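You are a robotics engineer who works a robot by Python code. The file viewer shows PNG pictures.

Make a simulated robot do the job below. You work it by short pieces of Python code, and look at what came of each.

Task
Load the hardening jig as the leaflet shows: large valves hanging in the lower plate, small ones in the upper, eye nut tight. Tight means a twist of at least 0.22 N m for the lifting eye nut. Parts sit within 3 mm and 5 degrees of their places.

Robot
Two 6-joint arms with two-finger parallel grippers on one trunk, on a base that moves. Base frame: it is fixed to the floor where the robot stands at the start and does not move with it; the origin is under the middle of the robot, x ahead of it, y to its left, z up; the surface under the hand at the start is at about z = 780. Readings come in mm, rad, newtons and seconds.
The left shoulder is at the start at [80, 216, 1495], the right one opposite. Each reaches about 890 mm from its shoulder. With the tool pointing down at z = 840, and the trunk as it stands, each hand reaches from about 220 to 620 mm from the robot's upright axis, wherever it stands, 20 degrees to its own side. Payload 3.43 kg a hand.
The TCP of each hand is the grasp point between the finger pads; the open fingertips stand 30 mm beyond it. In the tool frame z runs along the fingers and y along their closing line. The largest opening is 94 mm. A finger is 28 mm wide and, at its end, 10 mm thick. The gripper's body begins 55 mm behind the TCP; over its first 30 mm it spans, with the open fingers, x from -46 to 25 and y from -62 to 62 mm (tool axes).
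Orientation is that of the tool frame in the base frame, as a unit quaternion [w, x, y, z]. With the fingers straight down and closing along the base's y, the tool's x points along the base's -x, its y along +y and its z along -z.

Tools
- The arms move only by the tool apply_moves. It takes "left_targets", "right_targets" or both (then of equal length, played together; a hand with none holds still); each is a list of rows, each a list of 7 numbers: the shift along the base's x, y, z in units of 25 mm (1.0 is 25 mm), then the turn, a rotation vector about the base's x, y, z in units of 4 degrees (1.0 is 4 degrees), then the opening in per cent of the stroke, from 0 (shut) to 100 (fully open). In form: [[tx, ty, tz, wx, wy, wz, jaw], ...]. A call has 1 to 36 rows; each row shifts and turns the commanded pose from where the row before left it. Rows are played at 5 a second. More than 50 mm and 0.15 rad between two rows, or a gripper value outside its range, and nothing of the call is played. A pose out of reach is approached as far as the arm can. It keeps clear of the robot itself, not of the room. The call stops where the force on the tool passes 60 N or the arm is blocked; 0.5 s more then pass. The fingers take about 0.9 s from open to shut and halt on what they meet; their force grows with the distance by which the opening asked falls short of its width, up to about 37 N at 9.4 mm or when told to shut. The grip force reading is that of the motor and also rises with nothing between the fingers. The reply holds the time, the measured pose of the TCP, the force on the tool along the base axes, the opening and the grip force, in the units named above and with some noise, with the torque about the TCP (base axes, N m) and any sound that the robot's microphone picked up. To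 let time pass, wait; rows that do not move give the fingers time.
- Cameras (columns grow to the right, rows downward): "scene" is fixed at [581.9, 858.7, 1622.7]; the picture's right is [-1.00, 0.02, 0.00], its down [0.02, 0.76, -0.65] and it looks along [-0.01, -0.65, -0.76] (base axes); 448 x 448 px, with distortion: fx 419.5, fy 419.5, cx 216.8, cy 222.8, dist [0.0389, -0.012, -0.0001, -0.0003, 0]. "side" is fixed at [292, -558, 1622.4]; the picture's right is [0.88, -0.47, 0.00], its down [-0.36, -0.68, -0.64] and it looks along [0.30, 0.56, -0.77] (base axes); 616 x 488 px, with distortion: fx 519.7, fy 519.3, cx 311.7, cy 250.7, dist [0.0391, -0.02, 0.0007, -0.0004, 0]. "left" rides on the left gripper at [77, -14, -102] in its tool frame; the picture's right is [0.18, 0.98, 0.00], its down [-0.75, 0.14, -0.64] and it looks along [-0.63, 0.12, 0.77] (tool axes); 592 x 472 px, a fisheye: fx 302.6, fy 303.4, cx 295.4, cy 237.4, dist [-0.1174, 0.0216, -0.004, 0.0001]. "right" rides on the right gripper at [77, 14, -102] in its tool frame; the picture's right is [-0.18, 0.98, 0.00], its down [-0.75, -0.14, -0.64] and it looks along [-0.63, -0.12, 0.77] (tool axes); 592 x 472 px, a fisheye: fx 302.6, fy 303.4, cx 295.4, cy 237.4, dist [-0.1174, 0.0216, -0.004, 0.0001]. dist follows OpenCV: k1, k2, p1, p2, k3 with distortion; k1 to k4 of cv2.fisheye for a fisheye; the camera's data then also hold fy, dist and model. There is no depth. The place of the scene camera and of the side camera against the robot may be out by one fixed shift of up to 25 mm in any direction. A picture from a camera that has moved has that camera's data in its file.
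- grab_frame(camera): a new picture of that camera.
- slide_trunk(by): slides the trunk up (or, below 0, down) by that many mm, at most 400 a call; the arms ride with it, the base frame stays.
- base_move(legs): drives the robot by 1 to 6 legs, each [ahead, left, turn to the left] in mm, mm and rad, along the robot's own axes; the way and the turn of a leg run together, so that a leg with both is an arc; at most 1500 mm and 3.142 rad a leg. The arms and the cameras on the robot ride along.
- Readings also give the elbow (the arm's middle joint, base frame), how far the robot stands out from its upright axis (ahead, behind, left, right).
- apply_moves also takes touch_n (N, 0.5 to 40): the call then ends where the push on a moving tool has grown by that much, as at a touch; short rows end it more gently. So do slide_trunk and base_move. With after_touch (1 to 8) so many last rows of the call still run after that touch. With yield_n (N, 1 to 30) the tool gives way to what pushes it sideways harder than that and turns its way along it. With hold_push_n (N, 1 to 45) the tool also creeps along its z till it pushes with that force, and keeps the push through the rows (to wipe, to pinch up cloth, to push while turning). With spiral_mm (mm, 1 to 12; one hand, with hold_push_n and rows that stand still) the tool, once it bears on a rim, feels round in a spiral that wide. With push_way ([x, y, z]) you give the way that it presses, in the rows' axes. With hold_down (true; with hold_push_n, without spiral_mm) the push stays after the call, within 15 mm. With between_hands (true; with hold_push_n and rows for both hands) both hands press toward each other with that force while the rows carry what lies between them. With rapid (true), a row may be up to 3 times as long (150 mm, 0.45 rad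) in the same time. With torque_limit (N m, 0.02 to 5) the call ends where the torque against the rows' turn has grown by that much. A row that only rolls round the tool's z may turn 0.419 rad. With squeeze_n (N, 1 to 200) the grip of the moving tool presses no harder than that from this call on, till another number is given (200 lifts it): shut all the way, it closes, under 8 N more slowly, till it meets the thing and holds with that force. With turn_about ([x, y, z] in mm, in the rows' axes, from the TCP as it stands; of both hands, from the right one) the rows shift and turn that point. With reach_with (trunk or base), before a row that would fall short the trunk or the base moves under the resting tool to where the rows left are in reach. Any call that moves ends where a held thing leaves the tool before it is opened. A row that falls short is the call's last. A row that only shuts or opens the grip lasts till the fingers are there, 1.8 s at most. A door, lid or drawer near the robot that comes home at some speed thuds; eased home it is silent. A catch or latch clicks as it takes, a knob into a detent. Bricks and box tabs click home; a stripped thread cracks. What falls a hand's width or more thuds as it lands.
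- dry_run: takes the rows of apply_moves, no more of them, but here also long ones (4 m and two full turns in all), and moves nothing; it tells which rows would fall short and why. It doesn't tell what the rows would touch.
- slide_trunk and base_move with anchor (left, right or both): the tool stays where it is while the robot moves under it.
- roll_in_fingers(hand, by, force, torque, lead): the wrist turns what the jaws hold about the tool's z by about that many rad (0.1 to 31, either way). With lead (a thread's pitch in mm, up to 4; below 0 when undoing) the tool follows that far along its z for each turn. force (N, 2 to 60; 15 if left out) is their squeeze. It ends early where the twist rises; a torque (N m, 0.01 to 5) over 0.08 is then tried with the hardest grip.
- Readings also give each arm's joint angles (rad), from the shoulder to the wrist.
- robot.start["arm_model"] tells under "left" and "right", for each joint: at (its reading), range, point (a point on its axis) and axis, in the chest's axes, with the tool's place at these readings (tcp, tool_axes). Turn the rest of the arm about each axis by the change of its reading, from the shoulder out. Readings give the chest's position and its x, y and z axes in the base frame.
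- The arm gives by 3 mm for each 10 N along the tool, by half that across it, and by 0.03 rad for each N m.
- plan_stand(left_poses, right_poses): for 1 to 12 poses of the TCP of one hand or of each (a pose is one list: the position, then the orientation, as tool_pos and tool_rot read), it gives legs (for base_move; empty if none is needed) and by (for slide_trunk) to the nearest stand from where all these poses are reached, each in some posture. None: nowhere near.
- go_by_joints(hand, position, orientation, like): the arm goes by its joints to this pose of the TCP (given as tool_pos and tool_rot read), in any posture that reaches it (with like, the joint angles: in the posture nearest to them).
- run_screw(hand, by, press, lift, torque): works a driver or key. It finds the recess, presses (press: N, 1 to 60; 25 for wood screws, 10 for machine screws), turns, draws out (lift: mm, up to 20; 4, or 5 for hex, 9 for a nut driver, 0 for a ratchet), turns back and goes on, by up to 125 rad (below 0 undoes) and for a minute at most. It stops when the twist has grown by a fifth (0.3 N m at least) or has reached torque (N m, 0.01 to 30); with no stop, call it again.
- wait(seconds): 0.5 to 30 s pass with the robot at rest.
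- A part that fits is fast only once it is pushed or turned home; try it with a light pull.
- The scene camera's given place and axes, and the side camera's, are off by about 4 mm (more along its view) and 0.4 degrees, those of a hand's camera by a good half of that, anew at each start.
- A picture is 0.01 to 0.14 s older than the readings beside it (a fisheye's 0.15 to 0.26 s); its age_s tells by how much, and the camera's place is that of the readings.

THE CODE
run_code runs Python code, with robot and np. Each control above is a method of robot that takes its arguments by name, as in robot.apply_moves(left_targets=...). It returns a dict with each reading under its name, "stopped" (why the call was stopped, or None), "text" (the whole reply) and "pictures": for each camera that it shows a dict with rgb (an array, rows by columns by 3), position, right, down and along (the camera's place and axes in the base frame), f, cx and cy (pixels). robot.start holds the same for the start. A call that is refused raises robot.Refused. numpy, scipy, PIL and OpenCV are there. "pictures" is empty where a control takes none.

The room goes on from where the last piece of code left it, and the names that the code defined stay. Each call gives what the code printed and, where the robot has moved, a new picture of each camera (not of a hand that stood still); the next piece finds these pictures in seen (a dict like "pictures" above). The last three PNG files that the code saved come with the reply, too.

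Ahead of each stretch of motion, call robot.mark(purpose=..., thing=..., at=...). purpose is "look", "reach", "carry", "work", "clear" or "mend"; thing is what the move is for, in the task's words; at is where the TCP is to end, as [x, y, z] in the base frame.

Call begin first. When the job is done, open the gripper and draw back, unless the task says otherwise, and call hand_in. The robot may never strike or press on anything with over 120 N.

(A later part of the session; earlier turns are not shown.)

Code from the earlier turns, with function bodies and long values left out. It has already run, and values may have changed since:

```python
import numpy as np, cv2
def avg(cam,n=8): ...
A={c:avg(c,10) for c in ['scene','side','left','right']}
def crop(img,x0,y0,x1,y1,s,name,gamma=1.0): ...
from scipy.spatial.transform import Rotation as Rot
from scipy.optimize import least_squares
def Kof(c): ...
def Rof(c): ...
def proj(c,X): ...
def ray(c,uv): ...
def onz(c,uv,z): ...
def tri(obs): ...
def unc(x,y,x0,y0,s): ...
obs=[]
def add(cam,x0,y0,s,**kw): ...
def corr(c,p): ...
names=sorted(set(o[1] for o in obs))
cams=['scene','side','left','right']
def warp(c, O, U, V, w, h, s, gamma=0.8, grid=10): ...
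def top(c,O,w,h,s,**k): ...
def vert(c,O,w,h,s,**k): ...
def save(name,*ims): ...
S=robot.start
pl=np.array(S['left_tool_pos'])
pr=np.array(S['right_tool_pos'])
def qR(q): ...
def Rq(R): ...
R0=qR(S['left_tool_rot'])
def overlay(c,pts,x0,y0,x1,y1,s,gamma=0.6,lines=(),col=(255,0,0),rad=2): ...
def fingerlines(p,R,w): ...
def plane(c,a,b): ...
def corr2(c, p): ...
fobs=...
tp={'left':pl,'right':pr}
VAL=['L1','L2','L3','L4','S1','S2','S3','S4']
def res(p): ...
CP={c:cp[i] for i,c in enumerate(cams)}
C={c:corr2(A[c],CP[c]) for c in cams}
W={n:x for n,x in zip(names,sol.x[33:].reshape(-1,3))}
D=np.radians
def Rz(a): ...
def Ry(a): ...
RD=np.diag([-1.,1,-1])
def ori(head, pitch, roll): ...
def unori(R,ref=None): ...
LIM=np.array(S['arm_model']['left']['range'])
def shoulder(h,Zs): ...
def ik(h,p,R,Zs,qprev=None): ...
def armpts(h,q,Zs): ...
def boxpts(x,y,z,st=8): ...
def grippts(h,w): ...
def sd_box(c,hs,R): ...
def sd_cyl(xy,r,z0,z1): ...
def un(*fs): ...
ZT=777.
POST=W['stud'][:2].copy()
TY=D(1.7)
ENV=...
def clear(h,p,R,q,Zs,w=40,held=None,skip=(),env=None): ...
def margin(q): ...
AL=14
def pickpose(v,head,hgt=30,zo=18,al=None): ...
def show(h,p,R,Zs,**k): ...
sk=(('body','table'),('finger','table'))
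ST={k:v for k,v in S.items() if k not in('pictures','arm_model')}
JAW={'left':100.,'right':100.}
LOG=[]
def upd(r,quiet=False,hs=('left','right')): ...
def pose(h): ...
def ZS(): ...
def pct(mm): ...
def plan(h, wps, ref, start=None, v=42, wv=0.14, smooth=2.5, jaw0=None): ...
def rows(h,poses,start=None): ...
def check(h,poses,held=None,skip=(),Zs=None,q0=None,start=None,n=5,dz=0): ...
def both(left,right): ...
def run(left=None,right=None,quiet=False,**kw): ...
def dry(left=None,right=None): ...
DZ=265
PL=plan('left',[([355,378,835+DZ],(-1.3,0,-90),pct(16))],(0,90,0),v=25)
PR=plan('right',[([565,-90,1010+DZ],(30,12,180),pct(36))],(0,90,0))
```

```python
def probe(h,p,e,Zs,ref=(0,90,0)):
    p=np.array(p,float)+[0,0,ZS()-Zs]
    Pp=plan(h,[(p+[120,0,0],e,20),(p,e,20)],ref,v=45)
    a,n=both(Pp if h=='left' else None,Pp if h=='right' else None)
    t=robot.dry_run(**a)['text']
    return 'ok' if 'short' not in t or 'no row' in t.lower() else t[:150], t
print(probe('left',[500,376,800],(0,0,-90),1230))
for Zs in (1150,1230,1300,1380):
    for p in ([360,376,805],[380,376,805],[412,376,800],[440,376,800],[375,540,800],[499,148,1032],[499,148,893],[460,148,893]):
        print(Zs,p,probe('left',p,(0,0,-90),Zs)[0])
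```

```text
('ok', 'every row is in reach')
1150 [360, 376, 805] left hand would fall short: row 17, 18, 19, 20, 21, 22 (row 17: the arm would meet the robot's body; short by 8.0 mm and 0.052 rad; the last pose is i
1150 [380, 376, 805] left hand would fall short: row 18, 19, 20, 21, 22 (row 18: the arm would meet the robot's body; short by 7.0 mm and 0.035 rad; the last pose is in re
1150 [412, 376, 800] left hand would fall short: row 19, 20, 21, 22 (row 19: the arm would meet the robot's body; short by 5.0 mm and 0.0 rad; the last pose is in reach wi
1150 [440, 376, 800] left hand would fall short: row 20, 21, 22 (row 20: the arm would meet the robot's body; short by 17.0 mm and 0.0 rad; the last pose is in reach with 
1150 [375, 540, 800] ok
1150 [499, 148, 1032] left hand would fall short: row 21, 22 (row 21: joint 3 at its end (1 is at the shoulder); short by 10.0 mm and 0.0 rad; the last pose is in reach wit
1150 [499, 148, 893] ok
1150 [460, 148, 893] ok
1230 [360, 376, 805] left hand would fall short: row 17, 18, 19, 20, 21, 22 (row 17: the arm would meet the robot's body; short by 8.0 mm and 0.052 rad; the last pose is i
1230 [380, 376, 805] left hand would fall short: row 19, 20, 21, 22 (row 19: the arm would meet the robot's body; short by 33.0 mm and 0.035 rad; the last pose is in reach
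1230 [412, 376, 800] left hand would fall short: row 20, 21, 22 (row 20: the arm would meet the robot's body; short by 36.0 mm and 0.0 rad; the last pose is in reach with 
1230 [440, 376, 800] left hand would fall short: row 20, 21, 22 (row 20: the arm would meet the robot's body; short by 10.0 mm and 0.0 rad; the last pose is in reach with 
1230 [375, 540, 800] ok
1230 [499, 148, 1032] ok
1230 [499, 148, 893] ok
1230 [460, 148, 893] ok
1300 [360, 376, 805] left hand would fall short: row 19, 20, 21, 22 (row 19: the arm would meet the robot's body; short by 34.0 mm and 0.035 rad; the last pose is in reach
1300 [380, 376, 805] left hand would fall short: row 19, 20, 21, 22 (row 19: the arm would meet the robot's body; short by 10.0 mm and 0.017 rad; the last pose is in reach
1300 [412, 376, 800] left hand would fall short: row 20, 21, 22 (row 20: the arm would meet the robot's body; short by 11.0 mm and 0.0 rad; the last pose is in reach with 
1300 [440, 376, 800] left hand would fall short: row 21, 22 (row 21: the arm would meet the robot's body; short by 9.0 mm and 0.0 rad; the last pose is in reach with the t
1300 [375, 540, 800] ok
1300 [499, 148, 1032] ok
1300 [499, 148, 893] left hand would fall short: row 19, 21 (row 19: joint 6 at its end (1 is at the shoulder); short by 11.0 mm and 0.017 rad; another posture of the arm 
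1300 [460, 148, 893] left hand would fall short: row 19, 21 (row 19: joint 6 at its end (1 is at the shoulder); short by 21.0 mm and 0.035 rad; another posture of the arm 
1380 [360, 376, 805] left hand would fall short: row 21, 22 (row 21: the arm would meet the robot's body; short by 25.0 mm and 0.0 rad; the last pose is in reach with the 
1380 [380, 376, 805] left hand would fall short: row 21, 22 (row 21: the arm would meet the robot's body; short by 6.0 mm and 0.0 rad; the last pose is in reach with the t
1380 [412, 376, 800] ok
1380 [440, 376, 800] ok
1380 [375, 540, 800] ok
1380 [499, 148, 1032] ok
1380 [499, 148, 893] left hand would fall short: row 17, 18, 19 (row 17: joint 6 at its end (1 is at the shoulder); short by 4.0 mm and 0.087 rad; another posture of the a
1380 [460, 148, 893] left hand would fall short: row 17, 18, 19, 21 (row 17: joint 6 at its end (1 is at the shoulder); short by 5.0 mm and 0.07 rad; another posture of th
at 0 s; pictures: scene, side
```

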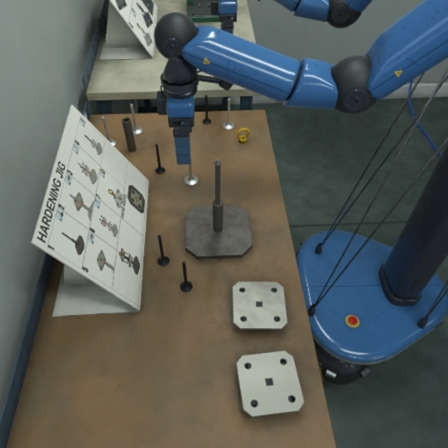

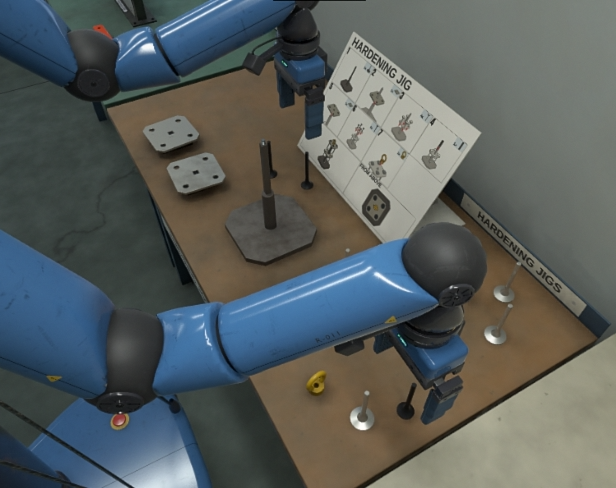

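```python
DZ=80
PL=plan('left',[([520,290,1095],(0,45,-45),55),([372,378,812+DZ],(-1.3,0,-90),pct(16))],(0,90,0),v=35,smooth=5)
PR=plan('right',[([565,-90,1010+265],(30,12,180),pct(36))],(0,90,0))
check('left',PL); check('right',PR)
a,n=both(PL,PR); t=robot.dry_run(**a)['text']; print(t)
p,R,j=PL[-1]; show('left',p-[0,0,DZ],R,1495-DZ,w=16)
if t=='every row is in reach':
    robot.mark(purpose='reach',thing='lower plate',at=[412,377,801])
    r=run(PL,PR)
    if not r['stopped']:
        r=upd(robot.slide_trunk(by=-DZ))
```

```text
left rows 21 margin 0.11 min|q6| 0.66 max dq [0.12 0.09 0.   0.17 0.37 0.18 0.32] end [ 1.09 -0.17  0.    1.01  1.89 -1.24 -0.79]
    [(44.0, 'finger', 'post', 5), (71.9, 'finger', 'P1', 20), (79.9, 'body', 'table', 20), (92.0, 'finger', 'table', 20), (105.2, 'body', 'P1', 19)]
right rows 27 margin 0.03 min|q6| 1.02 max dq [0.02 0.02 0.   0.06 0.02 0.06 0.13] end [-0.08  0.04  0.    2.26  0.51 -1.02  2.76]
    [(149.1, 'finger', 'L2', 0), (156.6, 'finger', 'S2', 0), (179.1, 'finger', 'table2', 0), (207.6, 'finger', 'nut', 0), (234.2, 'body', 'L2', 0)]
left hand would fall short: row 14, 15, 16, 17, 18, 19, 20, 21 (row 14: the arm would meet the robot's body; short by 21.0 mm and 0.087 rad; another posture of the arm reaches the last pose; with reach_with the robot looks for a place from which the rows are in reach)
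   [[1.09, -0.17, 0.0, 1.01, 1.89, -1.24, -0.78], [1.09, -0.17, 0.0, 1.01, -1.25, 1.24, 2.36]] [(11.6, 'finger', 'P1'), (12.0, 'finger', 'table'), (41.9, 'body', 'table'), (85.6, 'cam', 'table')]
at 0 s; pictures: scene, side
```

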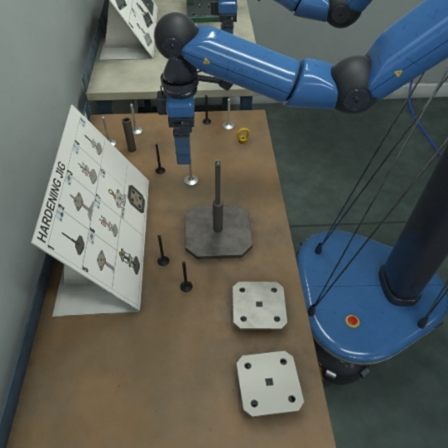

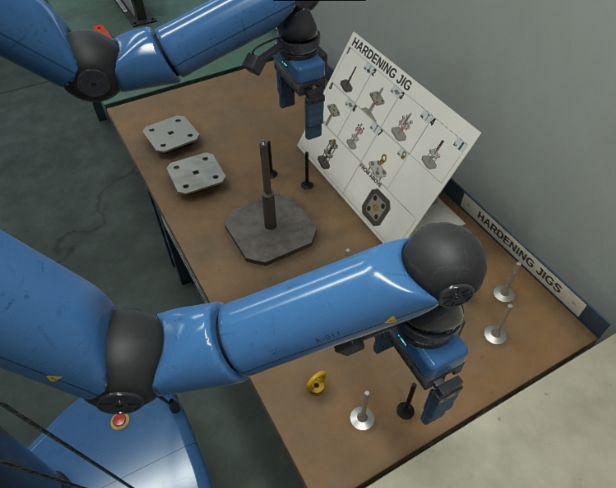

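```python
def elbows(h,poses,Zs=None):
    Zs=Zs or ZS(); return np.array([armpts(h,ik(h,p,R,Zs)[0],Zs)[0][-1] for p,R,j in poses])
print(elbows('left',PL)[10:])
for DZ,mid in [(65,([470,395,1000],(-5,22,-65),40)),(65,([450,400,940],(-8,12,-75),35)),(75,([450,400,940],(-8,12,-75),35))]:
    PL=plan('left',[([600,215,1085],(0,70,-20),85),mid,([374,378,812+DZ],(-1.3,0,-90),pct(16))],(0,90,0),v=35,smooth=4)
    check('left',PL); print(elbows('left',PL)[10:,1]); print(robot.dry_run(**both(PL,PR)[0])['text'])
```

```text
[[  57.29  209.4  1131.57]
 [  29.04  196.98 1134.88]
 [   8.78  181.93 1139.45]
 [  -0.56  166.92 1143.21]
 [   1.95  155.27 1144.45]
 [  14.37  150.5  1142.76]
 [  30.98  154.83 1139.3 ]
 [  46.32  165.59 1135.85]
 [  58.24  178.58 1133.36]
 [  65.97  189.52 1132.02]
 [  69.19  194.76 1131.57]]
left rows 21 margin 0.11 min|q6| 0.84 max dq [0.11 0.09 0.   0.16 0.24 0.14 0.17] end [ 1.08 -0.12  0.    0.89  1.92 -1.25 -0.86]
    [(51.3, 'finger', 'post', 5), (56.8, 'finger', 'P1', 20), (66.3, 'body', 'table', 20), (77.0, 'finger', 'table', 20), (95.7, 'body', 'P1', 18)]
[211.57 202.58 193.92 186.24 180.42 177.28 178.45 185.82 196.37 206.14 210.98]
left hand would fall short: row 16, 17, 18, 19, 20, 21 (row 16: the arm would meet the robot's body; short by 26.0 mm and 0.105 rad; another posture of the arm reaches the last pose; with reach_with the robot looks for a place from which the rows are in reach)
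left rows 21 margin 0.11 min|q6| 0.78 max dq [0.11 0.1  0.   0.14 0.27 0.16 0.22] end [ 1.08 -0.12  0.    0.89  1.92 -1.25 -0.86]
    [(50.2, 'finger', 'post', 5), (56.8, 'finger', 'P1', 20), (66.3, 'body', 'table', 20), (77.0, 'finger', 'table', 20), (88.3, 'body', 'P1', 17)]
[210.59 202.27 195.29 192.22 192.27 193.89 196.7  200.43 204.08 208.57 210.98]
every row is in reach
left rows 21 margin 0.11 min|q6| 0.78 max dq [0.11 0.1  0.   0.13 0.27 0.16 0.22] end [ 1.08 -0.15  0.    0.97  1.9  -1.24 -0.81]
    [(50.2, 'finger', 'post', 5), (66.7, 'finger', 'P1', 20), (74.6, 'body', 'table', 20), (87.0, 'finger', 'table', 20), (92.2, 'body', 'P1', 17)]
[211.33 203.09 195.9  192.38 191.87 192.59 193.91 195.72 196.84 199.08 200.43]
every row is in reach
at 0 s; pictures: scene, side
```

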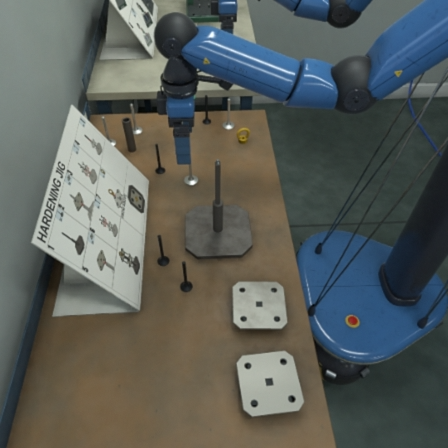

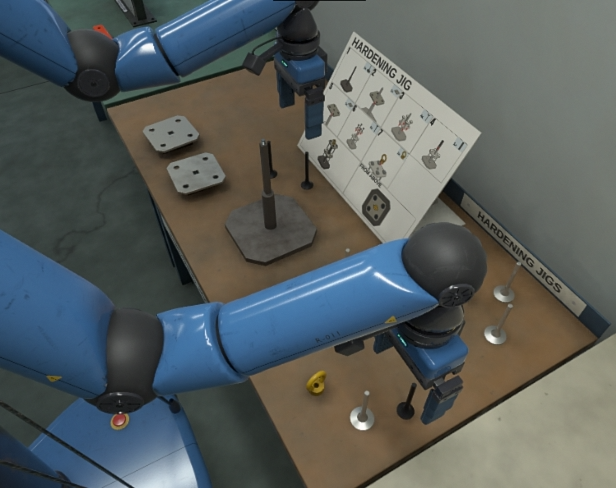

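```python
DZ=65
PL=plan('left',[([600,215,1085],(0,70,-20),85),([450,400,940],(-8,12,-75),35),([374,378,812+DZ],(-1.3,0,-90),pct(16))],(0,90,0),v=35,smooth=4)
robot.mark(purpose='reach',thing='lower plate',at=[412,377,801])
r=run(PL,PR)
if not r['stopped']:
    r=upd(robot.slide_trunk(by=-DZ))
print(r['text'])
```

```text
t 6.1 stopped: None chest [0.4, 0.2, 1494.9] base [-1.5, 0.5, -0.003]
  left [374.8 376.2 876.8] [ -1.26   0.11 -90.  ] F [0.0, 0.5, 0.2] T [0.02, -0.02, 0.02] w 16.0 0.1 q [ 1.08 -0.12  0.    0.89  1.92 -1.25 -0.85]
  right [ 566.   -89.3 1274.7] [  29.92   11.99 -179.9 ] F [0.7, 0.5, -0.3] T [-0.01, -0.01, 0.0] w 35.0 0.0 q [-0.08  0.04  0.    2.26  0.51 -1.02  2.76]
  > left joints allow a turn about the tool's z of: [2.094, -3.84]
  > right joints allow a turn about the tool's z of: [0.175, -5.76]
t 7.5 stopped: None chest [1.2, 0.2, 1429.9] base [-1.5, 0.5, -0.003]
  left [375.1 376.7 812. ] [ -1.15   0.23 -90.  ] F [0.5, -0.2, 0.1] T [0.0, 0.0, -0.04] w 16.0 0.0 q [ 1.08 -0.12  0.    0.9   1.92 -1.25 -0.85]
  right [ 566.7  -90.8 1211.1] [  29.94   11.92 -179.92] F [0.1, 0.1, -1.2] T [-0.01, 0.01, -0.02] w 35.0 0.0 q [-0.08  0.04  0.    2.26  0.51 -1.02  2.76]
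clock: 7.5
left_tool_pos: [375.1, 376.7, 812.0]
left_tool_rot: [0.494, -0.496, 0.506, -0.504]
left_force: [0.5, -0.2, 0.1]
left_torque: [0.0, 0.0, -0.04]
left_grip_width: 16.0
left_finger_force: 0.0
left_joint angles: [1.079, -0.122, 0.0, 0.895, 1.918, -1.246, -0.853]
left_elbow: [74.7, 210.8, 1068.2]
right_tool_pos: [566.7, -90.8, 1211.1]
right_tool_rot: [-0.163, 0.75, 0.2, 0.608]
right_force: [0.1, 0.1, -1.2]
right_torque: [-0.01, 0.01, -0.02]
right_grip_width: 35.0
right_finger_force: 0.0
right_joint angles: [-0.082, 0.042, 0.0, 2.26, 0.511, -1.023, 2.759]
right_elbow: [134.0, -212.4, 1069.5]
trunk travel left (down, up): [-761.0, 79.0]
robot x, y, heading: [-1.5, 0.5, -0.003]
stands out: [608.0, 332.0, 436.0, 304.0]
chest position: [1.2, 0.2, 1429.9]
chest axes: [[1.0, 0.0, -0.0001], [0.0, 1.0, 0.0003], [0.0001, -0.0003, 1.0]]
at 7 s; pictures: scene, right, left, side
```

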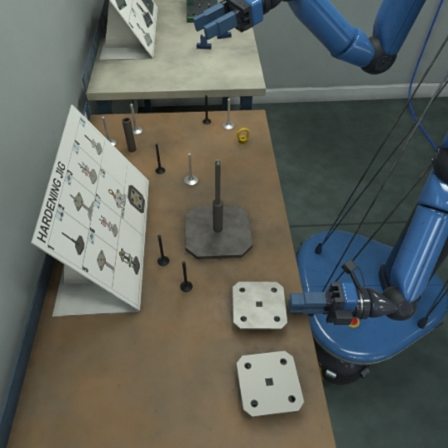

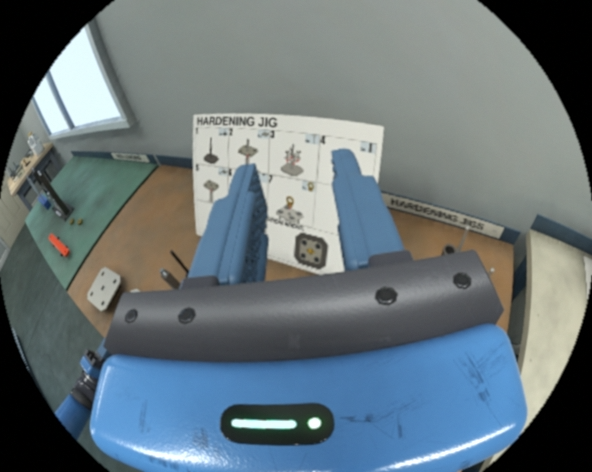

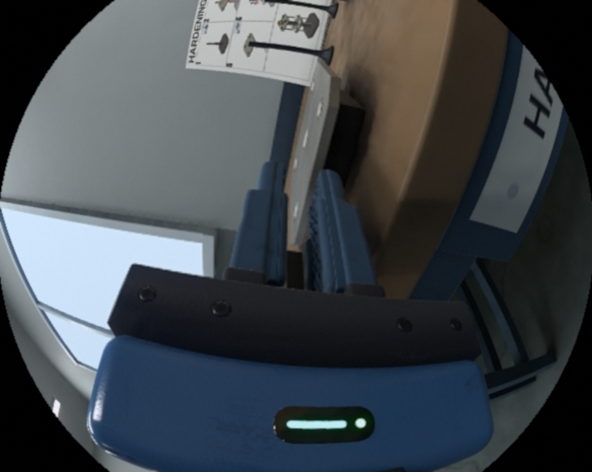

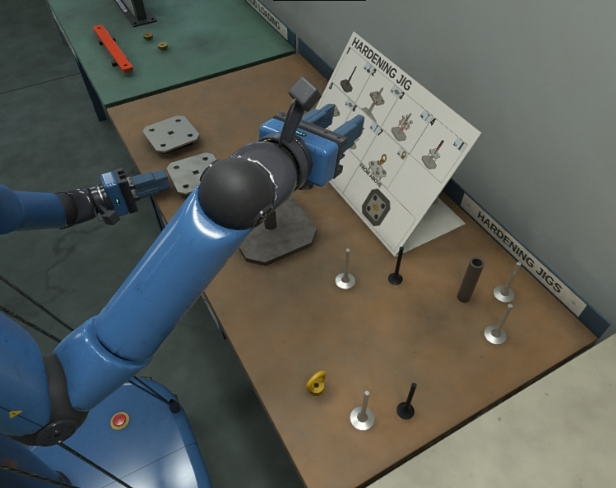

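```python
def look(cam,n=6): return corr2(avg(cam,n),CP[cam])
def virt(c,target,fov=40,size=(1200,700),up=(0,0,1),gamma=0.55):
    # upright pinhole view from the same place
    a=np.array(target,float)-c['position']; a/=np.linalg.norm(a); rt=np.cross(a,up); rt/=np.linalg.norm(rt); dn=np.cross(a,rt)
    f=size[0]/2/np.tan(D(fov/2))
    v=dict(position=c['position'],right=rt,down=dn,along=a,f=f,fy=f,cx=size[0]/2,cy=size[1]/2,dist=np.zeros(5),model='radial')
    uu,vv=np.meshgrid(np.arange(size[0]),np.arange(size[1]))
    X=c['position']+100*(a+((uu-v['cx'])/f)[...,None]*rt+((vv-v['cy'])/f)[...,None]*dn)
    uv=proj(c,X.reshape(-1,3)).reshape(uu.shape+(2,)).astype(np.float32)
    v['flt']=cv2.remap(c['flt'].astype(np.float32),uv[...,0],uv[...,1],cv2.INTER_CUBIC); v['rgb']=v['flt']; v['gamma']=gamma
    return v
def vshow(v,pts=(),lines=()): 
    return overlay(v,pts,0,0,v['flt'].shape[1],v['flt'].shape[0],1,gamma=v['gamma'],lines=lines)
def dense(l,n=6): l=np.array(l,float); return np.vstack([np.linspace(l[i],l[i+1],n) for i in range(len(l)-1)])
def circ(c,r,R=np.eye(3)): a=np.linspace(0,2*np.pi,33); return np.array(c,float)+r*np.c_[np.cos(a),np.sin(a),0*a]@R.T
OCT=np.array([[58,44,0],[44,58,0],[-44,58,0],[-58,44,0],[-58,-44,0],[-44,-58,0],[44,-58,0],[58,-44,0],[58,44,0]],float)
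def platelines(c,R):
    c=np.array(c,float)
    return [c+dense(OCT)@R.T,c+dense(6.8*np.array([[1,1,0],[-1,1,0],[-1,-1,0],[1,-1,0],[1,1,0]]))@R.T]+[circ(c+R@[a,b,0],6.5,R) for a in (36,-36) for b in (36,-36)]
rawL1=avg('left',10); cl=corr2(rawL1,CP['left']); poseL1=pose('left')
p,R=pose('left'); print(R.T@(rawL1['position']-p), R.T@rawL1['along'])
v1=virt(cl,[440,350,795],fov=50,size=(1400,700),gamma=0.45)
save('a.png',vshow(v1))
save('b.png',vshow(v1,pts=[W[k] for k in ('S3b','S3t','S4b','S4t')],lines=platelines(W['P1c'],Rz(D(-1.3)))+platelines(W['P2c'],Rz(D(5.7)))))
save('c.png',overlay(cl,[W[k] for k in ('S3b','S3t','S4b','S4t')],220,0,400,300,4,lines=fingerlines(p,R,16)))
```

```text
[  77.87  -14.39 -102.62] [-0.63  0.12  0.77]
at 7 s; pictures: a.png, b.png, c.png
```

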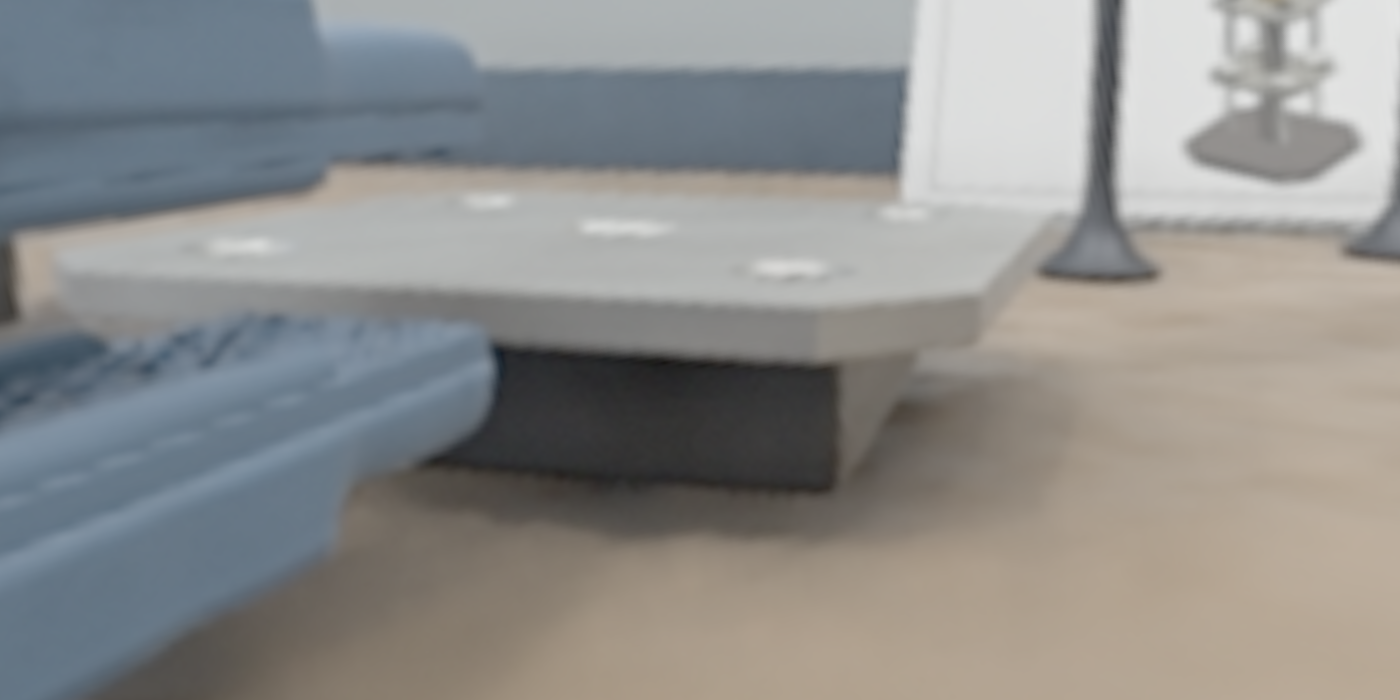

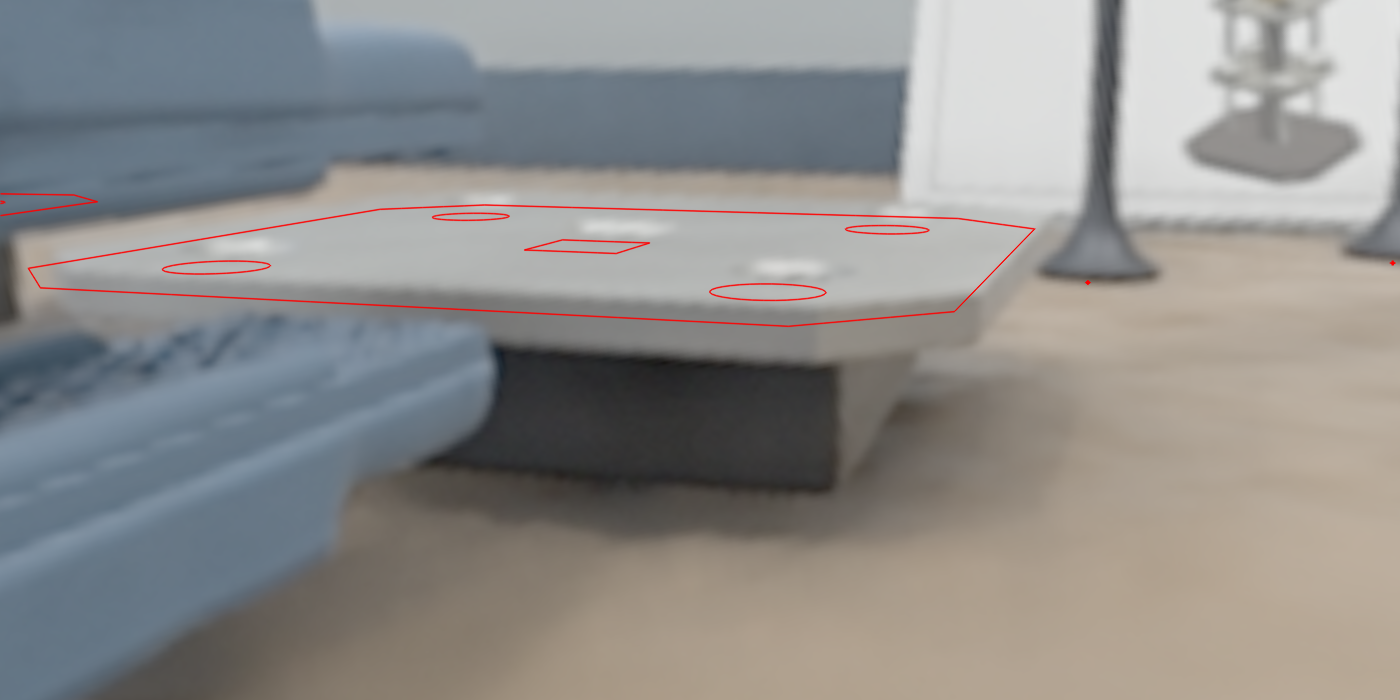

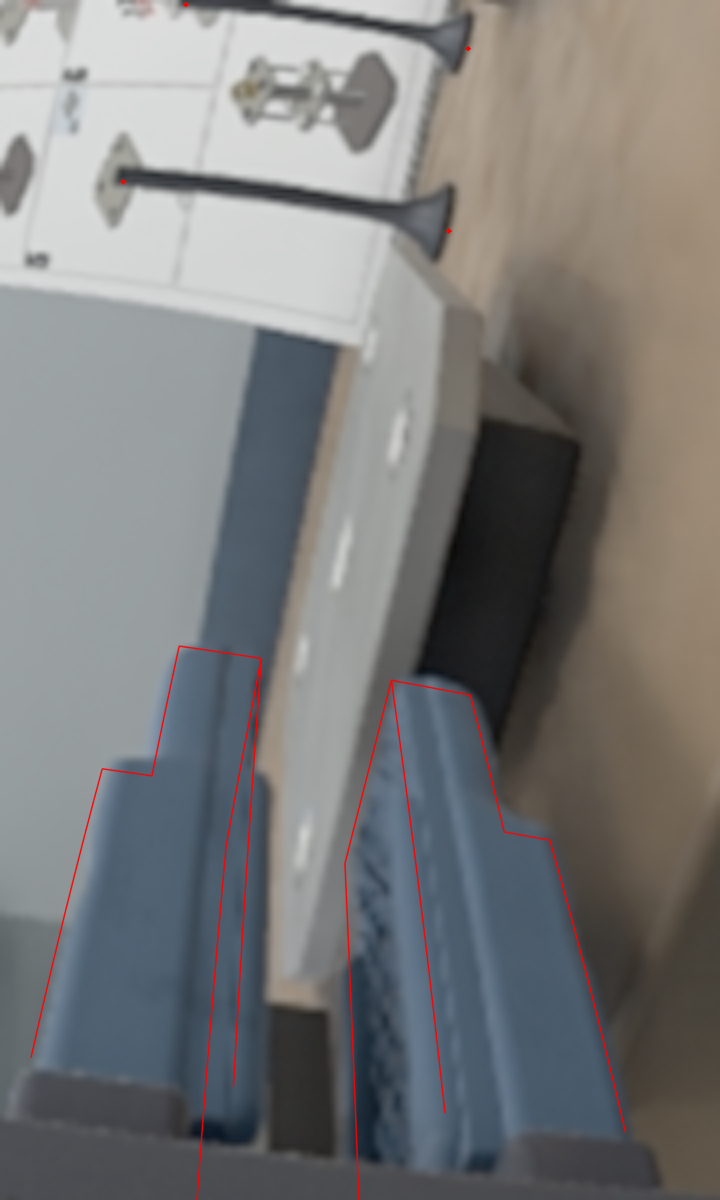

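```python
for i in range(4):
    r=upd(robot.wait(seconds=0.5),True)
    for h in ('left','right'):
        c=robot.grab_frame(camera=h)['pictures'][h]; p,R=pose(h)
        print(h,p,ST[h+'_tool_rot'],c['position'],np.round(c['along'],4).tolist(),R.T@(c['position']-p),ST[h+'_joint angles'],ST[h+'_force'],ST[h+'_torque'])
    print(ST['chest position'],ST['robot x, y, heading'])
```

```text
left [375.2 376.9 811.8] [0.494, -0.495, 0.506, -0.504] [271.  301.1 826.6] [0.7801, 0.6138, -0.121] [  77.96  -14.57 -102.63] [1.079, -0.12, 0.0, 0.894, 1.92, -1.246, -0.855] [-0.2, -0.7, -0.2] [-0.02, 0.04, -0.01]
right [ 566.7  -90.6 1210.7] [-0.163, 0.751, 0.2, 0.608] [ 500.3 -144.3 1305.8] [0.4775, 0.4112, -0.7765] [  75.53   13.3  -102.25] [-0.082, 0.04, 0.0, 2.258, 0.511, -1.021, 2.759] [0.3, -0.5, 0.1] [0.01, 0.02, 0.04]
[1.2, 0.4, 1430.0] [-1.5, 0.5, -0.003]
left [375.1 377.  811.8] [0.494, -0.495, 0.506, -0.504] [271.  301.3 826.5] [0.7801, 0.6139, -0.121] [  77.86  -14.47 -102.53] [1.079, -0.12, 0.0, 0.894, 1.92, -1.246, -0.855] [0.4, -0.1, 0.4] [0.01, -0.01, 0.04]
right [ 566.6  -90.4 1210.7] [-0.162, 0.751, 0.2, 0.608] [ 500.2 -144.1 1305.8] [0.4775, 0.4111, -0.7765] [  75.47   13.54 -102.26] [-0.082, 0.04, 0.0, 2.258, 0.511, -1.021, 2.759] [0.1, 0.2, 0.0] [-0.01, 0.0, -0.05]
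[1.2, 0.6, 1430.0] [-1.5, 0.5, -0.003]
left [375.1 377.  811.7] [0.494, -0.495, 0.506, -0.504] [271.  301.2 826.5] [0.7801, 0.6139, -0.121] [  77.96  -14.57 -102.53] [1.079, -0.12, 0.0, 0.894, 1.92, -1.246, -0.855] [0.6, -1.2, -0.7] [-0.03, 0.05, 0.0]
right [ 566.6  -90.4 1210.7] [-0.162, 0.751, 0.2, 0.608] [ 500.2 -144.1 1305.8] [0.4776, 0.4111, -0.7765] [  75.47   13.54 -102.26] [-0.082, 0.04, 0.0, 2.258, 0.511, -1.021, 2.759] [-0.7, 0.0, -0.4] [0.01, 0.0, -0.01]
[1.2, 0.6, 1430.0] [-1.5, 0.5, -0.003]
left [375.1 377.  811.7] [0.494, -0.495, 0.506, -0.504] [271.  301.2 826.5] [0.7801, 0.6139, -0.121] [  77.96  -14.57 -102.53] [1.079, -0.12, 0.0, 0.894, 1.92, -1.246, -0.855] [-0.7, -0.7, 0.5] [-0.03, 0.06, -0.01]
right [ 566.6  -90.5 1210.7] [-0.162, 0.751, 0.2, 0.608] [ 500.2 -144.1 1305.8] [0.4776, 0.4111, -0.7764] [  75.48   13.46 -102.21] [-0.082, 0.04, 0.0, 2.258, 0.511, -1.021, 2.759] [0.9, 0.6, 0.3] [-0.01, -0.01, 0.0]
[1.2, 0.5, 1430.0] [-1.5, 0.5, -0.003]
at 10 s; pictures: scene, side
```

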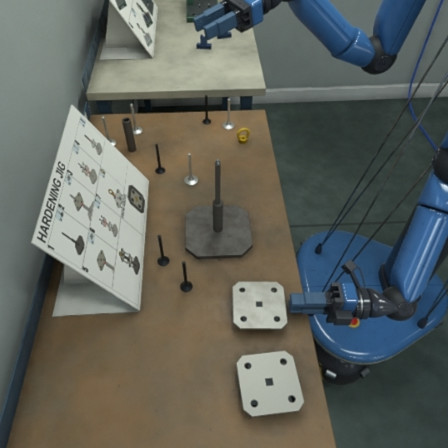

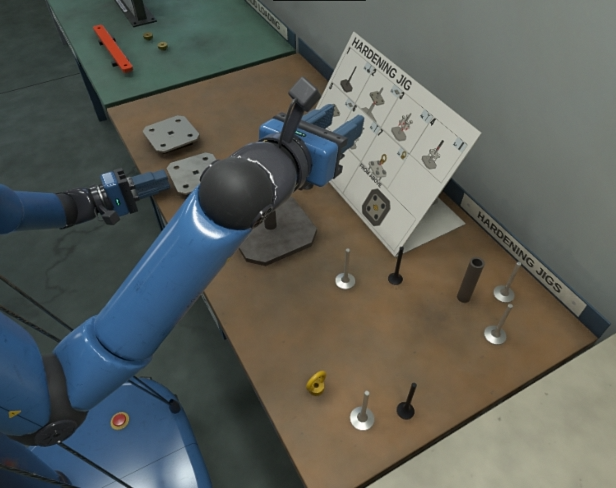

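```python
def fromv(v,c,x,y): return proj(c,v['position']+100*ray(v,(x,y)))[0]
VIEWS={'scene':('scene',None),'side':('side',None),'left':('left',(pl,R0)),'right':('right',(pr,R0)),'l1':('left',poseL1)}
for k,(x,y) in dict(P1e=(244,247),P1d=(488,201),P1c=(625,227),P1b=(792,269),P1a=(905,213),S4b=(1100,271)).items(): obs.append(('l1',k,fromv(v1,cl,x,y)))
add('l1',220,0,4,S4t=(118,176),S3b=(462,42))
MOUNT={}
for h in ('left','right'):
    m=dict(A[h]); m['position']=R0.T@(A[h]['position']-tp[h])
    for k in ('right','down','along'): m[k]=R0.T@A[h][k]
    MOUNT[h]={k:v for k,v in m.items() if k not in('rgb','flt')}
def handcam(m,p,R):
    d=dict(m); d['position']=p+R@m['position']
    for k in ('right','down','along'): d[k]=R@m[k]
    return d
EXTRA=[]
def BA(verbose=True):
    global W,CP,MT,C,names,SL
    names=sorted(set(o[1] for o in obs)); hv=[k for k,v in VIEWS.items() if v[1] is not None]
    n0=33+6*len(hv)
    ob={k:([names.index(o[1]) for o in obs if o[0]==k],np.array([o[2] for o in obs if o[0]==k])) for k in VIEWS}
    def build(p):
        sh=p[:3]; cp=p[3:27].reshape(4,6).copy()
        for i in range(2): cp[i,:3]+=Rof(A[cams[i]])@sh
        mt={'left':corr2(MOUNT['left'],cp[2]),'right':corr2(MOUNT['right'],cp[3])}
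        Cc={c:corr2(A[c],cp[i]) for i,c in enumerate(cams[:2])}
        for i,k in enumerate(hv):
            s=p[33+6*i:39+6*i]; h,(pp,RR)=VIEWS[k]
            Cc[k]=handcam(mt[h],pp+s[:3],Rot.from_rotvec(s[3:]).as_matrix()@RR)
        return cp,mt,Cc
    def res(p):
        cp,mt,Cc=build(p); X=p[n0:].reshape(-1,3); c0=p[3:27].reshape(4,6)
        r=list(p[:3]/14)+list((c0[:2]/[3,3,4,.005,.005,.005]).ravel())+list((c0[2:]/[2,2,3,.004,.004,.004]).ravel())
        r+=list((p[33:n0].reshape(-1,6)/[.5,.5,.5,.0015,.0015,.0015]).ravel())
        for k,(ii,uv) in ob.items():
            if len(ii): r+=list(((proj(Cc[k],X[ii])-uv)/0.3).ravel())
        px,sx,y1,y2,sz,hw=p[27:33]
        F=np.array([[px,-hw,30],[-px,-hw,30],[px,hw,30],[-px,hw,30],[sx,-y1,sz],[sx,-y2,sz],[sx,y2,sz],[sx,y1,sz]])
        for h in fobs: r+=list(((proj(mt[h],F)-np.array(fobs[h]))/0.6).ravel())
        r+=[(px-13.5)/1,(sx-25)/1.5,(hw-47.05)/0.4]
        G=lambda n:X[names.index(n)]
        zb=np.mean([G(v+'b')[2] for v in VAL])
        for v in VAL:
            r+=list((G(v+'t')-G(v+'b'))[:2]/0.2); r.append((G(v+'b')[2]-zb)/0.4)
        for gg in ([v+'t' for v in VAL],[n for n in names if n[0]=='P']):
            z=np.array([G(n)[2] for n in gg]); r+=list((z-z.mean())/0.1)
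        for f in EXTRA: r+=list(f(G))
        return np.array(r)
    sol=least_squares(res,np.r_[np.zeros(27),13,24,39,22,-62,47,np.zeros(6*len(hv)),np.array([W[n] for n in names]).ravel()],x_scale='jac')
    cp,MT,C=build(sol.x); CP={c:cp[i] for i,c in enumerate(cams)}
    W.update({n:x for n,x in zip(names,sol.x[n0:].reshape(-1,3))})
    SL={k:sol.x[33+6*i:39+6*i] for i,k in enumerate(hv)}
    print('cost',sol.cost,sol.x[:3],sol.x[27:33],{h:MT[h]['position'] for h in MT})
    for k in hv: print(k,SL[k][:3],np.degrees(SL[k][3:]))
    print('big',[(c,k,np.round(proj(C[c],W[k])[0]-uv,1).tolist()) for c,k,uv in obs if np.abs(proj(C[c],W[k])[0]-uv).max()>0.6])
    if verbose: print({n:W[n].round(1).tolist() for n in names})
BA()
def look(cam,n=6):
    a=avg(cam,n)
    if cam in('scene','side'): return corr2(a,CP[cam])
    d=handcam(MT[cam],*pose(cam)); d['rgb']=a['rgb']; d['flt']=a['flt']; d['given']={k:a[k] for k in('position','right','down','along')}; d['pose']=pose(cam); return d
c=C['l1']; f=lambda x,y:fromv(v1,cl,x,y)
zt=W['P1c'][2]
c1=onz(c,f(818,310),zt); print('corner',c1,onz(c,f(980,296),zt))
def atxy(c,uv,xy): 
    d=ray(c,uv); t=(np.array(xy[:2])-c['position'][:2])@d[:2]/(d[:2]@d[:2]); return c['position']+t*d
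cc=W['P1c']+Rz(D(-1.3))@[-58,-44,0]
print(cc,atxy(c,f(818,310),cc),atxy(c,f(818,363),cc))
for z in (779,780,781): print('block',onz(c,f(836,489),z),onz(c,f(430,465),z),onz(c,f(900,402),z))
```

```text
cost 55.52927108018677 [-10.81 -14.59   3.26] [ 13.29  23.8   39.38  21.61 -63.41  47.86] {'left': array([  76.82,  -15.31, -100.66]), 'right': array([ 71.69,  12.13, -99.47])}
left [ 0.4  -0.28  0.1 ] [ 0.01 -0.07 -0.03]
right [ 0.23  0.25 -0.01] [-0.01 -0.05  0.01]
l1 [-0.61  0.05 -0.09] [ 0.02 -0.02 -0.09]
big [('scene', 'P1c', [-0.3, -0.9]), ('scene', 'L3b', [-0.8, -0.1]), ('left', 'P1c', [-0.7, -0.2]), ('l1', 'P1c', [-0.0, 0.7])]
{'L1b': [632.5, -49.7, 781.1], 'L1t': [632.4, -49.7, 878.4], 'L2b': [514.3, -308.5, 781.0], 'L2t': [514.3, -308.5, 878.4], 'L3b': [815.9, -287.4, 781.2], 'L3t': [816.0, -287.4, 878.4], 'L4b': [893.0, -223.3, 781.5], 'L4t': [892.9, -223.2, 878.4], 'P1a': [507.1, 337.3, 805.8], 'P1b': [435.4, 339.1, 805.8], 'P1c': [472.7, 372.5, 805.9], 'P1d': [508.8, 409.2, 805.8], 'P1e': [437.1, 410.4, 805.8], 'P2a': [506.8, 511.1, 805.8], 'P2b': [435.1, 503.9, 805.8], 'P2c': [467.2, 543.3, 805.8], 'P2d': [499.5, 582.6, 805.8], 'P2e': [428.1, 575.6, 805.8], 'S1b': [724.6, -92.6, 781.0], 'S1t': [724.6, -92.7, 878.4], 'S2b': [585.6, -330.8, 781.2], 'S2t': [585.6, -330.8, 878.4], 'S3b': [694.5, 236.3, 781.2], 'S3t': [694.4, 236.3, 878.5], 'S4b': [636.1, 310.8, 781.1], 'S4t': [636.2, 310.9, 878.4], 'nut': [471.6, -226.1, 794.5], 'slv': [818.5, -191.7, 890.1], 'stud': [558.7, 147.4, 1024.1]}
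corner [407.06 330.27 805.86] [420.09 316.8  805.86]
[413.69 329.81 805.86] [413.32 331.58 804.85] [413.34 331.51 799.62]
block [441.43 334.99 779.  ] [438.08 386.12 779.  ] [490.88 335.12 779.  ]
block [437.95 334.32 780.  ] [434.67 384.39 780.  ] [486.38 334.44 780.  ]
block [434.46 333.64 781.  ] [431.26 382.66 781.  ] [481.88 333.76 781.  ]
at 10 s; pictures: none, as the robot has not moved
```

```python
obs[:]=[o for o in obs if not(o[0]=='l1' and o[1]=='P1c')]; obs.append(('l1','P1c',fromv(v1,cl,607,228)))
BA(); c=C['l1']
cc=W['P1c']+Rz(D(-1.3))@[-58,-44,0]
print(cc,atxy(c,f(818,310),cc),atxy(c,f(818,363),cc))
for z in (778,779,780): print('block',onz(c,f(836,489),z),onz(c,f(430,465),z),onz(c,f(900,402),z))
for uv in [(275,489),(580,388),(525,906),(845,803)]: print(onz(C['side'],unc(*uv,135,105,10),779))
cl=look('left'); v=virt(cl,[440,350,795],fov=50,size=(1400,700),gamma=0.45)
save('a.png',vshow(v,pts=[W[k] for k in ('S3b','S4b')],lines=platelines(W['P1c'],Rz(D(-1.3)))+[platelines(W['P1c']-[0,0,6],Rz(D(-1.3)))[0]]))
save('b.png',vert(cl,[*W['S4b'][:2],830],60,120,7,gamma=0.5))
```

```text
cost 41.164080728523224 [-10.91 -14.41   3.64] [ 13.31  23.85  39.41  21.63 -63.47  47.9 ] {'left': array([  76.94,  -15.32, -100.73]), 'right': array([ 71.77,  12.14, -99.55])}
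left [ 0.36 -0.19  0.16] [ 0.02 -0.05 -0.03]
right [ 0.16  0.24 -0.02] [-0.01 -0.04  0.  ]
l1 [-0.5  -0.03 -0.14] [ 0.02 -0.02 -0.06]
big [('scene', 'L3b', [-0.8, -0.1])]
{'L1b': [632.4, -49.6, 781.1], 'L1t': [632.4, -49.7, 878.4], 'L2b': [514.2, -308.5, 781.0], 'L2t': [514.2, -308.5, 878.4], 'L3b': [815.9, -287.5, 781.2], 'L3t': [815.9, -287.4, 878.4], 'L4b': [893.0, -223.3, 781.4], 'L4t': [892.9, -223.3, 878.4], 'P1a': [507.1, 337.4, 805.7], 'P1b': [435.4, 339.1, 805.7], 'P1c': [472.0, 374.4, 805.7], 'P1d': [508.8, 409.3, 805.7], 'P1e': [437.2, 410.5, 805.8], 'P2a': [506.7, 511.6, 805.7], 'P2b': [435.0, 504.4, 805.7], 'P2c': [467.1, 543.8, 805.7], 'P2d': [499.4, 583.2, 805.8], 'P2e': [428.0, 576.1, 805.7], 'S1b': [724.5, -92.6, 781.0], 'S1t': [724.6, -92.6, 878.4], 'S2b': [585.5, -330.8, 781.1], 'S2t': [585.5, -330.8, 878.4], 'S3b': [694.5, 236.5, 781.1], 'S3t': [694.5, 236.6, 878.4], 'S4b': [636.1, 311.0, 781.1], 'S4t': [636.2, 311.1, 878.4], 'nut': [471.4, -226.0, 794.4], 'slv': [818.6, -191.8, 890.0], 'stud': [558.6, 147.5, 1024.1]}
[413.   331.71 805.74] [413.07 331.41 804.85] [413.08 331.34 799.63]
block [444.79 335.56 778.  ] [441.34 387.69 778.  ] [495.21 335.74 778.  ]
block [441.31 334.88 779.  ] [437.92 385.96 779.  ] [490.71 335.05 779.  ]
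block [437.83 334.2  780.  ] [434.51 384.22 780.  ] [486.21 334.37 780.  ]
[428.03 507.68 779.  ]
[508.84 510.3  779.  ]
[433.38 336.52 779.  ]
[511.81 334.67 779.  ]
at 10 s; pictures: a.png, b.png
```

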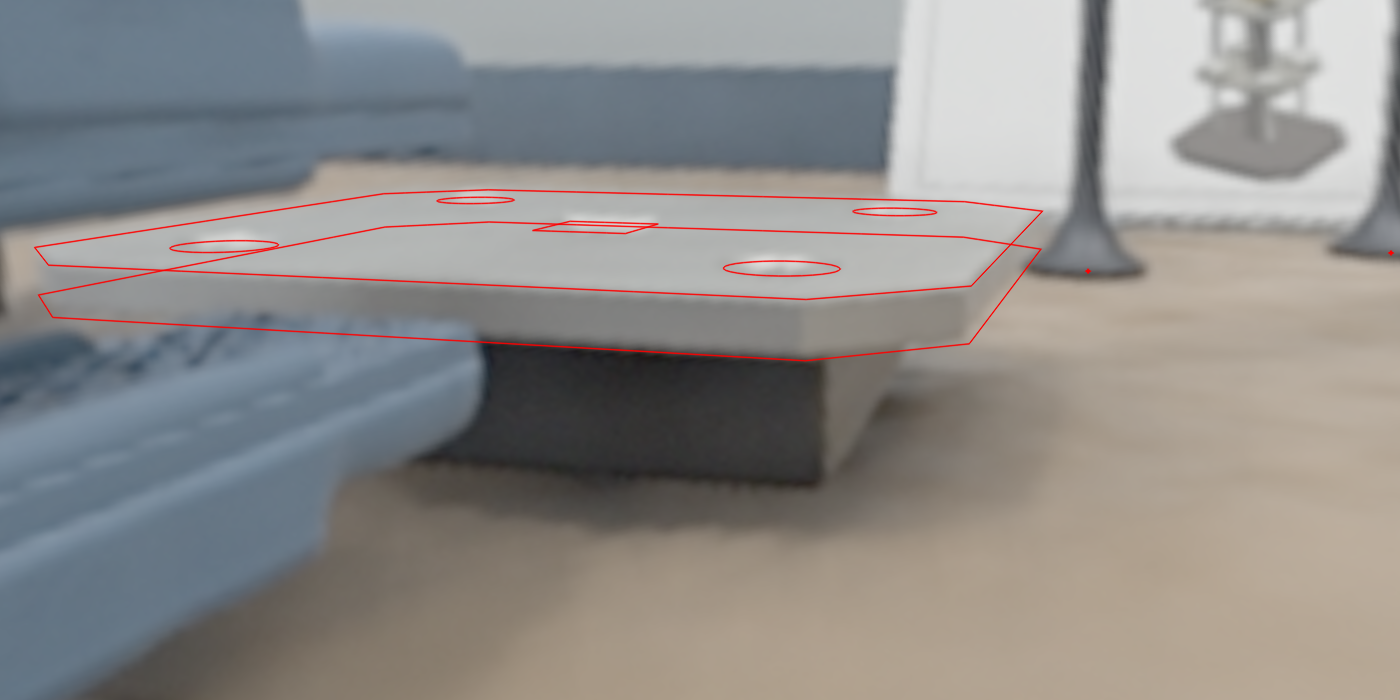

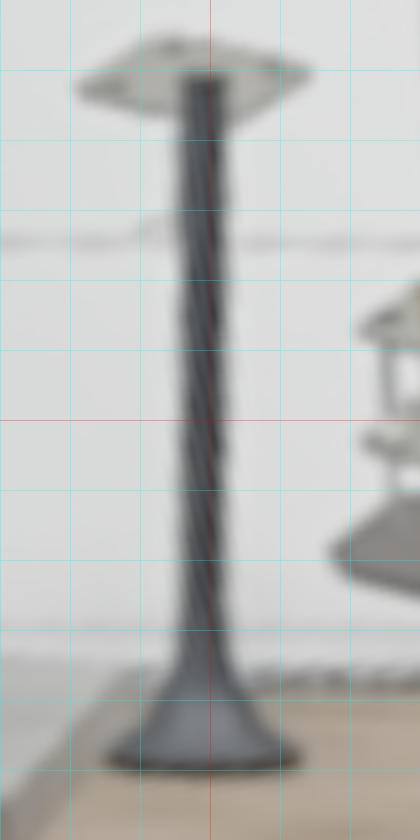

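```python
ZT=780.
e=(-1.35,0,-90); jw=pct(16)
PL=plan('left',[([378,376.6,805.3],e,jw,6),([401,376.1,805.3],e,jw,6)],e,smooth=1)
r=run(PL,touch_n=4)
cl=look('left'); v=virt(cl,[420,360,795],fov=55,size=(1400,700),gamma=0.45)
save('a.png',vshow(v,lines=platelines(W['P1c']-[0,0,0.7],Rz(D(-1.3)))+[platelines(W['P1c']-[0,0,5.7],Rz(D(-1.3)))[0]]))
```

```text
t 11.2 stopped: None chest [1.4, 0.7, 1430.0] base [-1.5, 0.5, -0.003]
  left [399.3 375.3 804.9] [ -1.2    0.17 -89.94] F [0.5, 0.1, -0.8] T [0.03, 0.01, 0.03] w 16.0 0.0 q [ 0.96 -0.07  0.    0.8   2.03 -1.19 -0.92]
  > left joints allow a turn about the tool's z of: [2.094, -3.84]
at 11 s; pictures: scene, left, side, a.png
```

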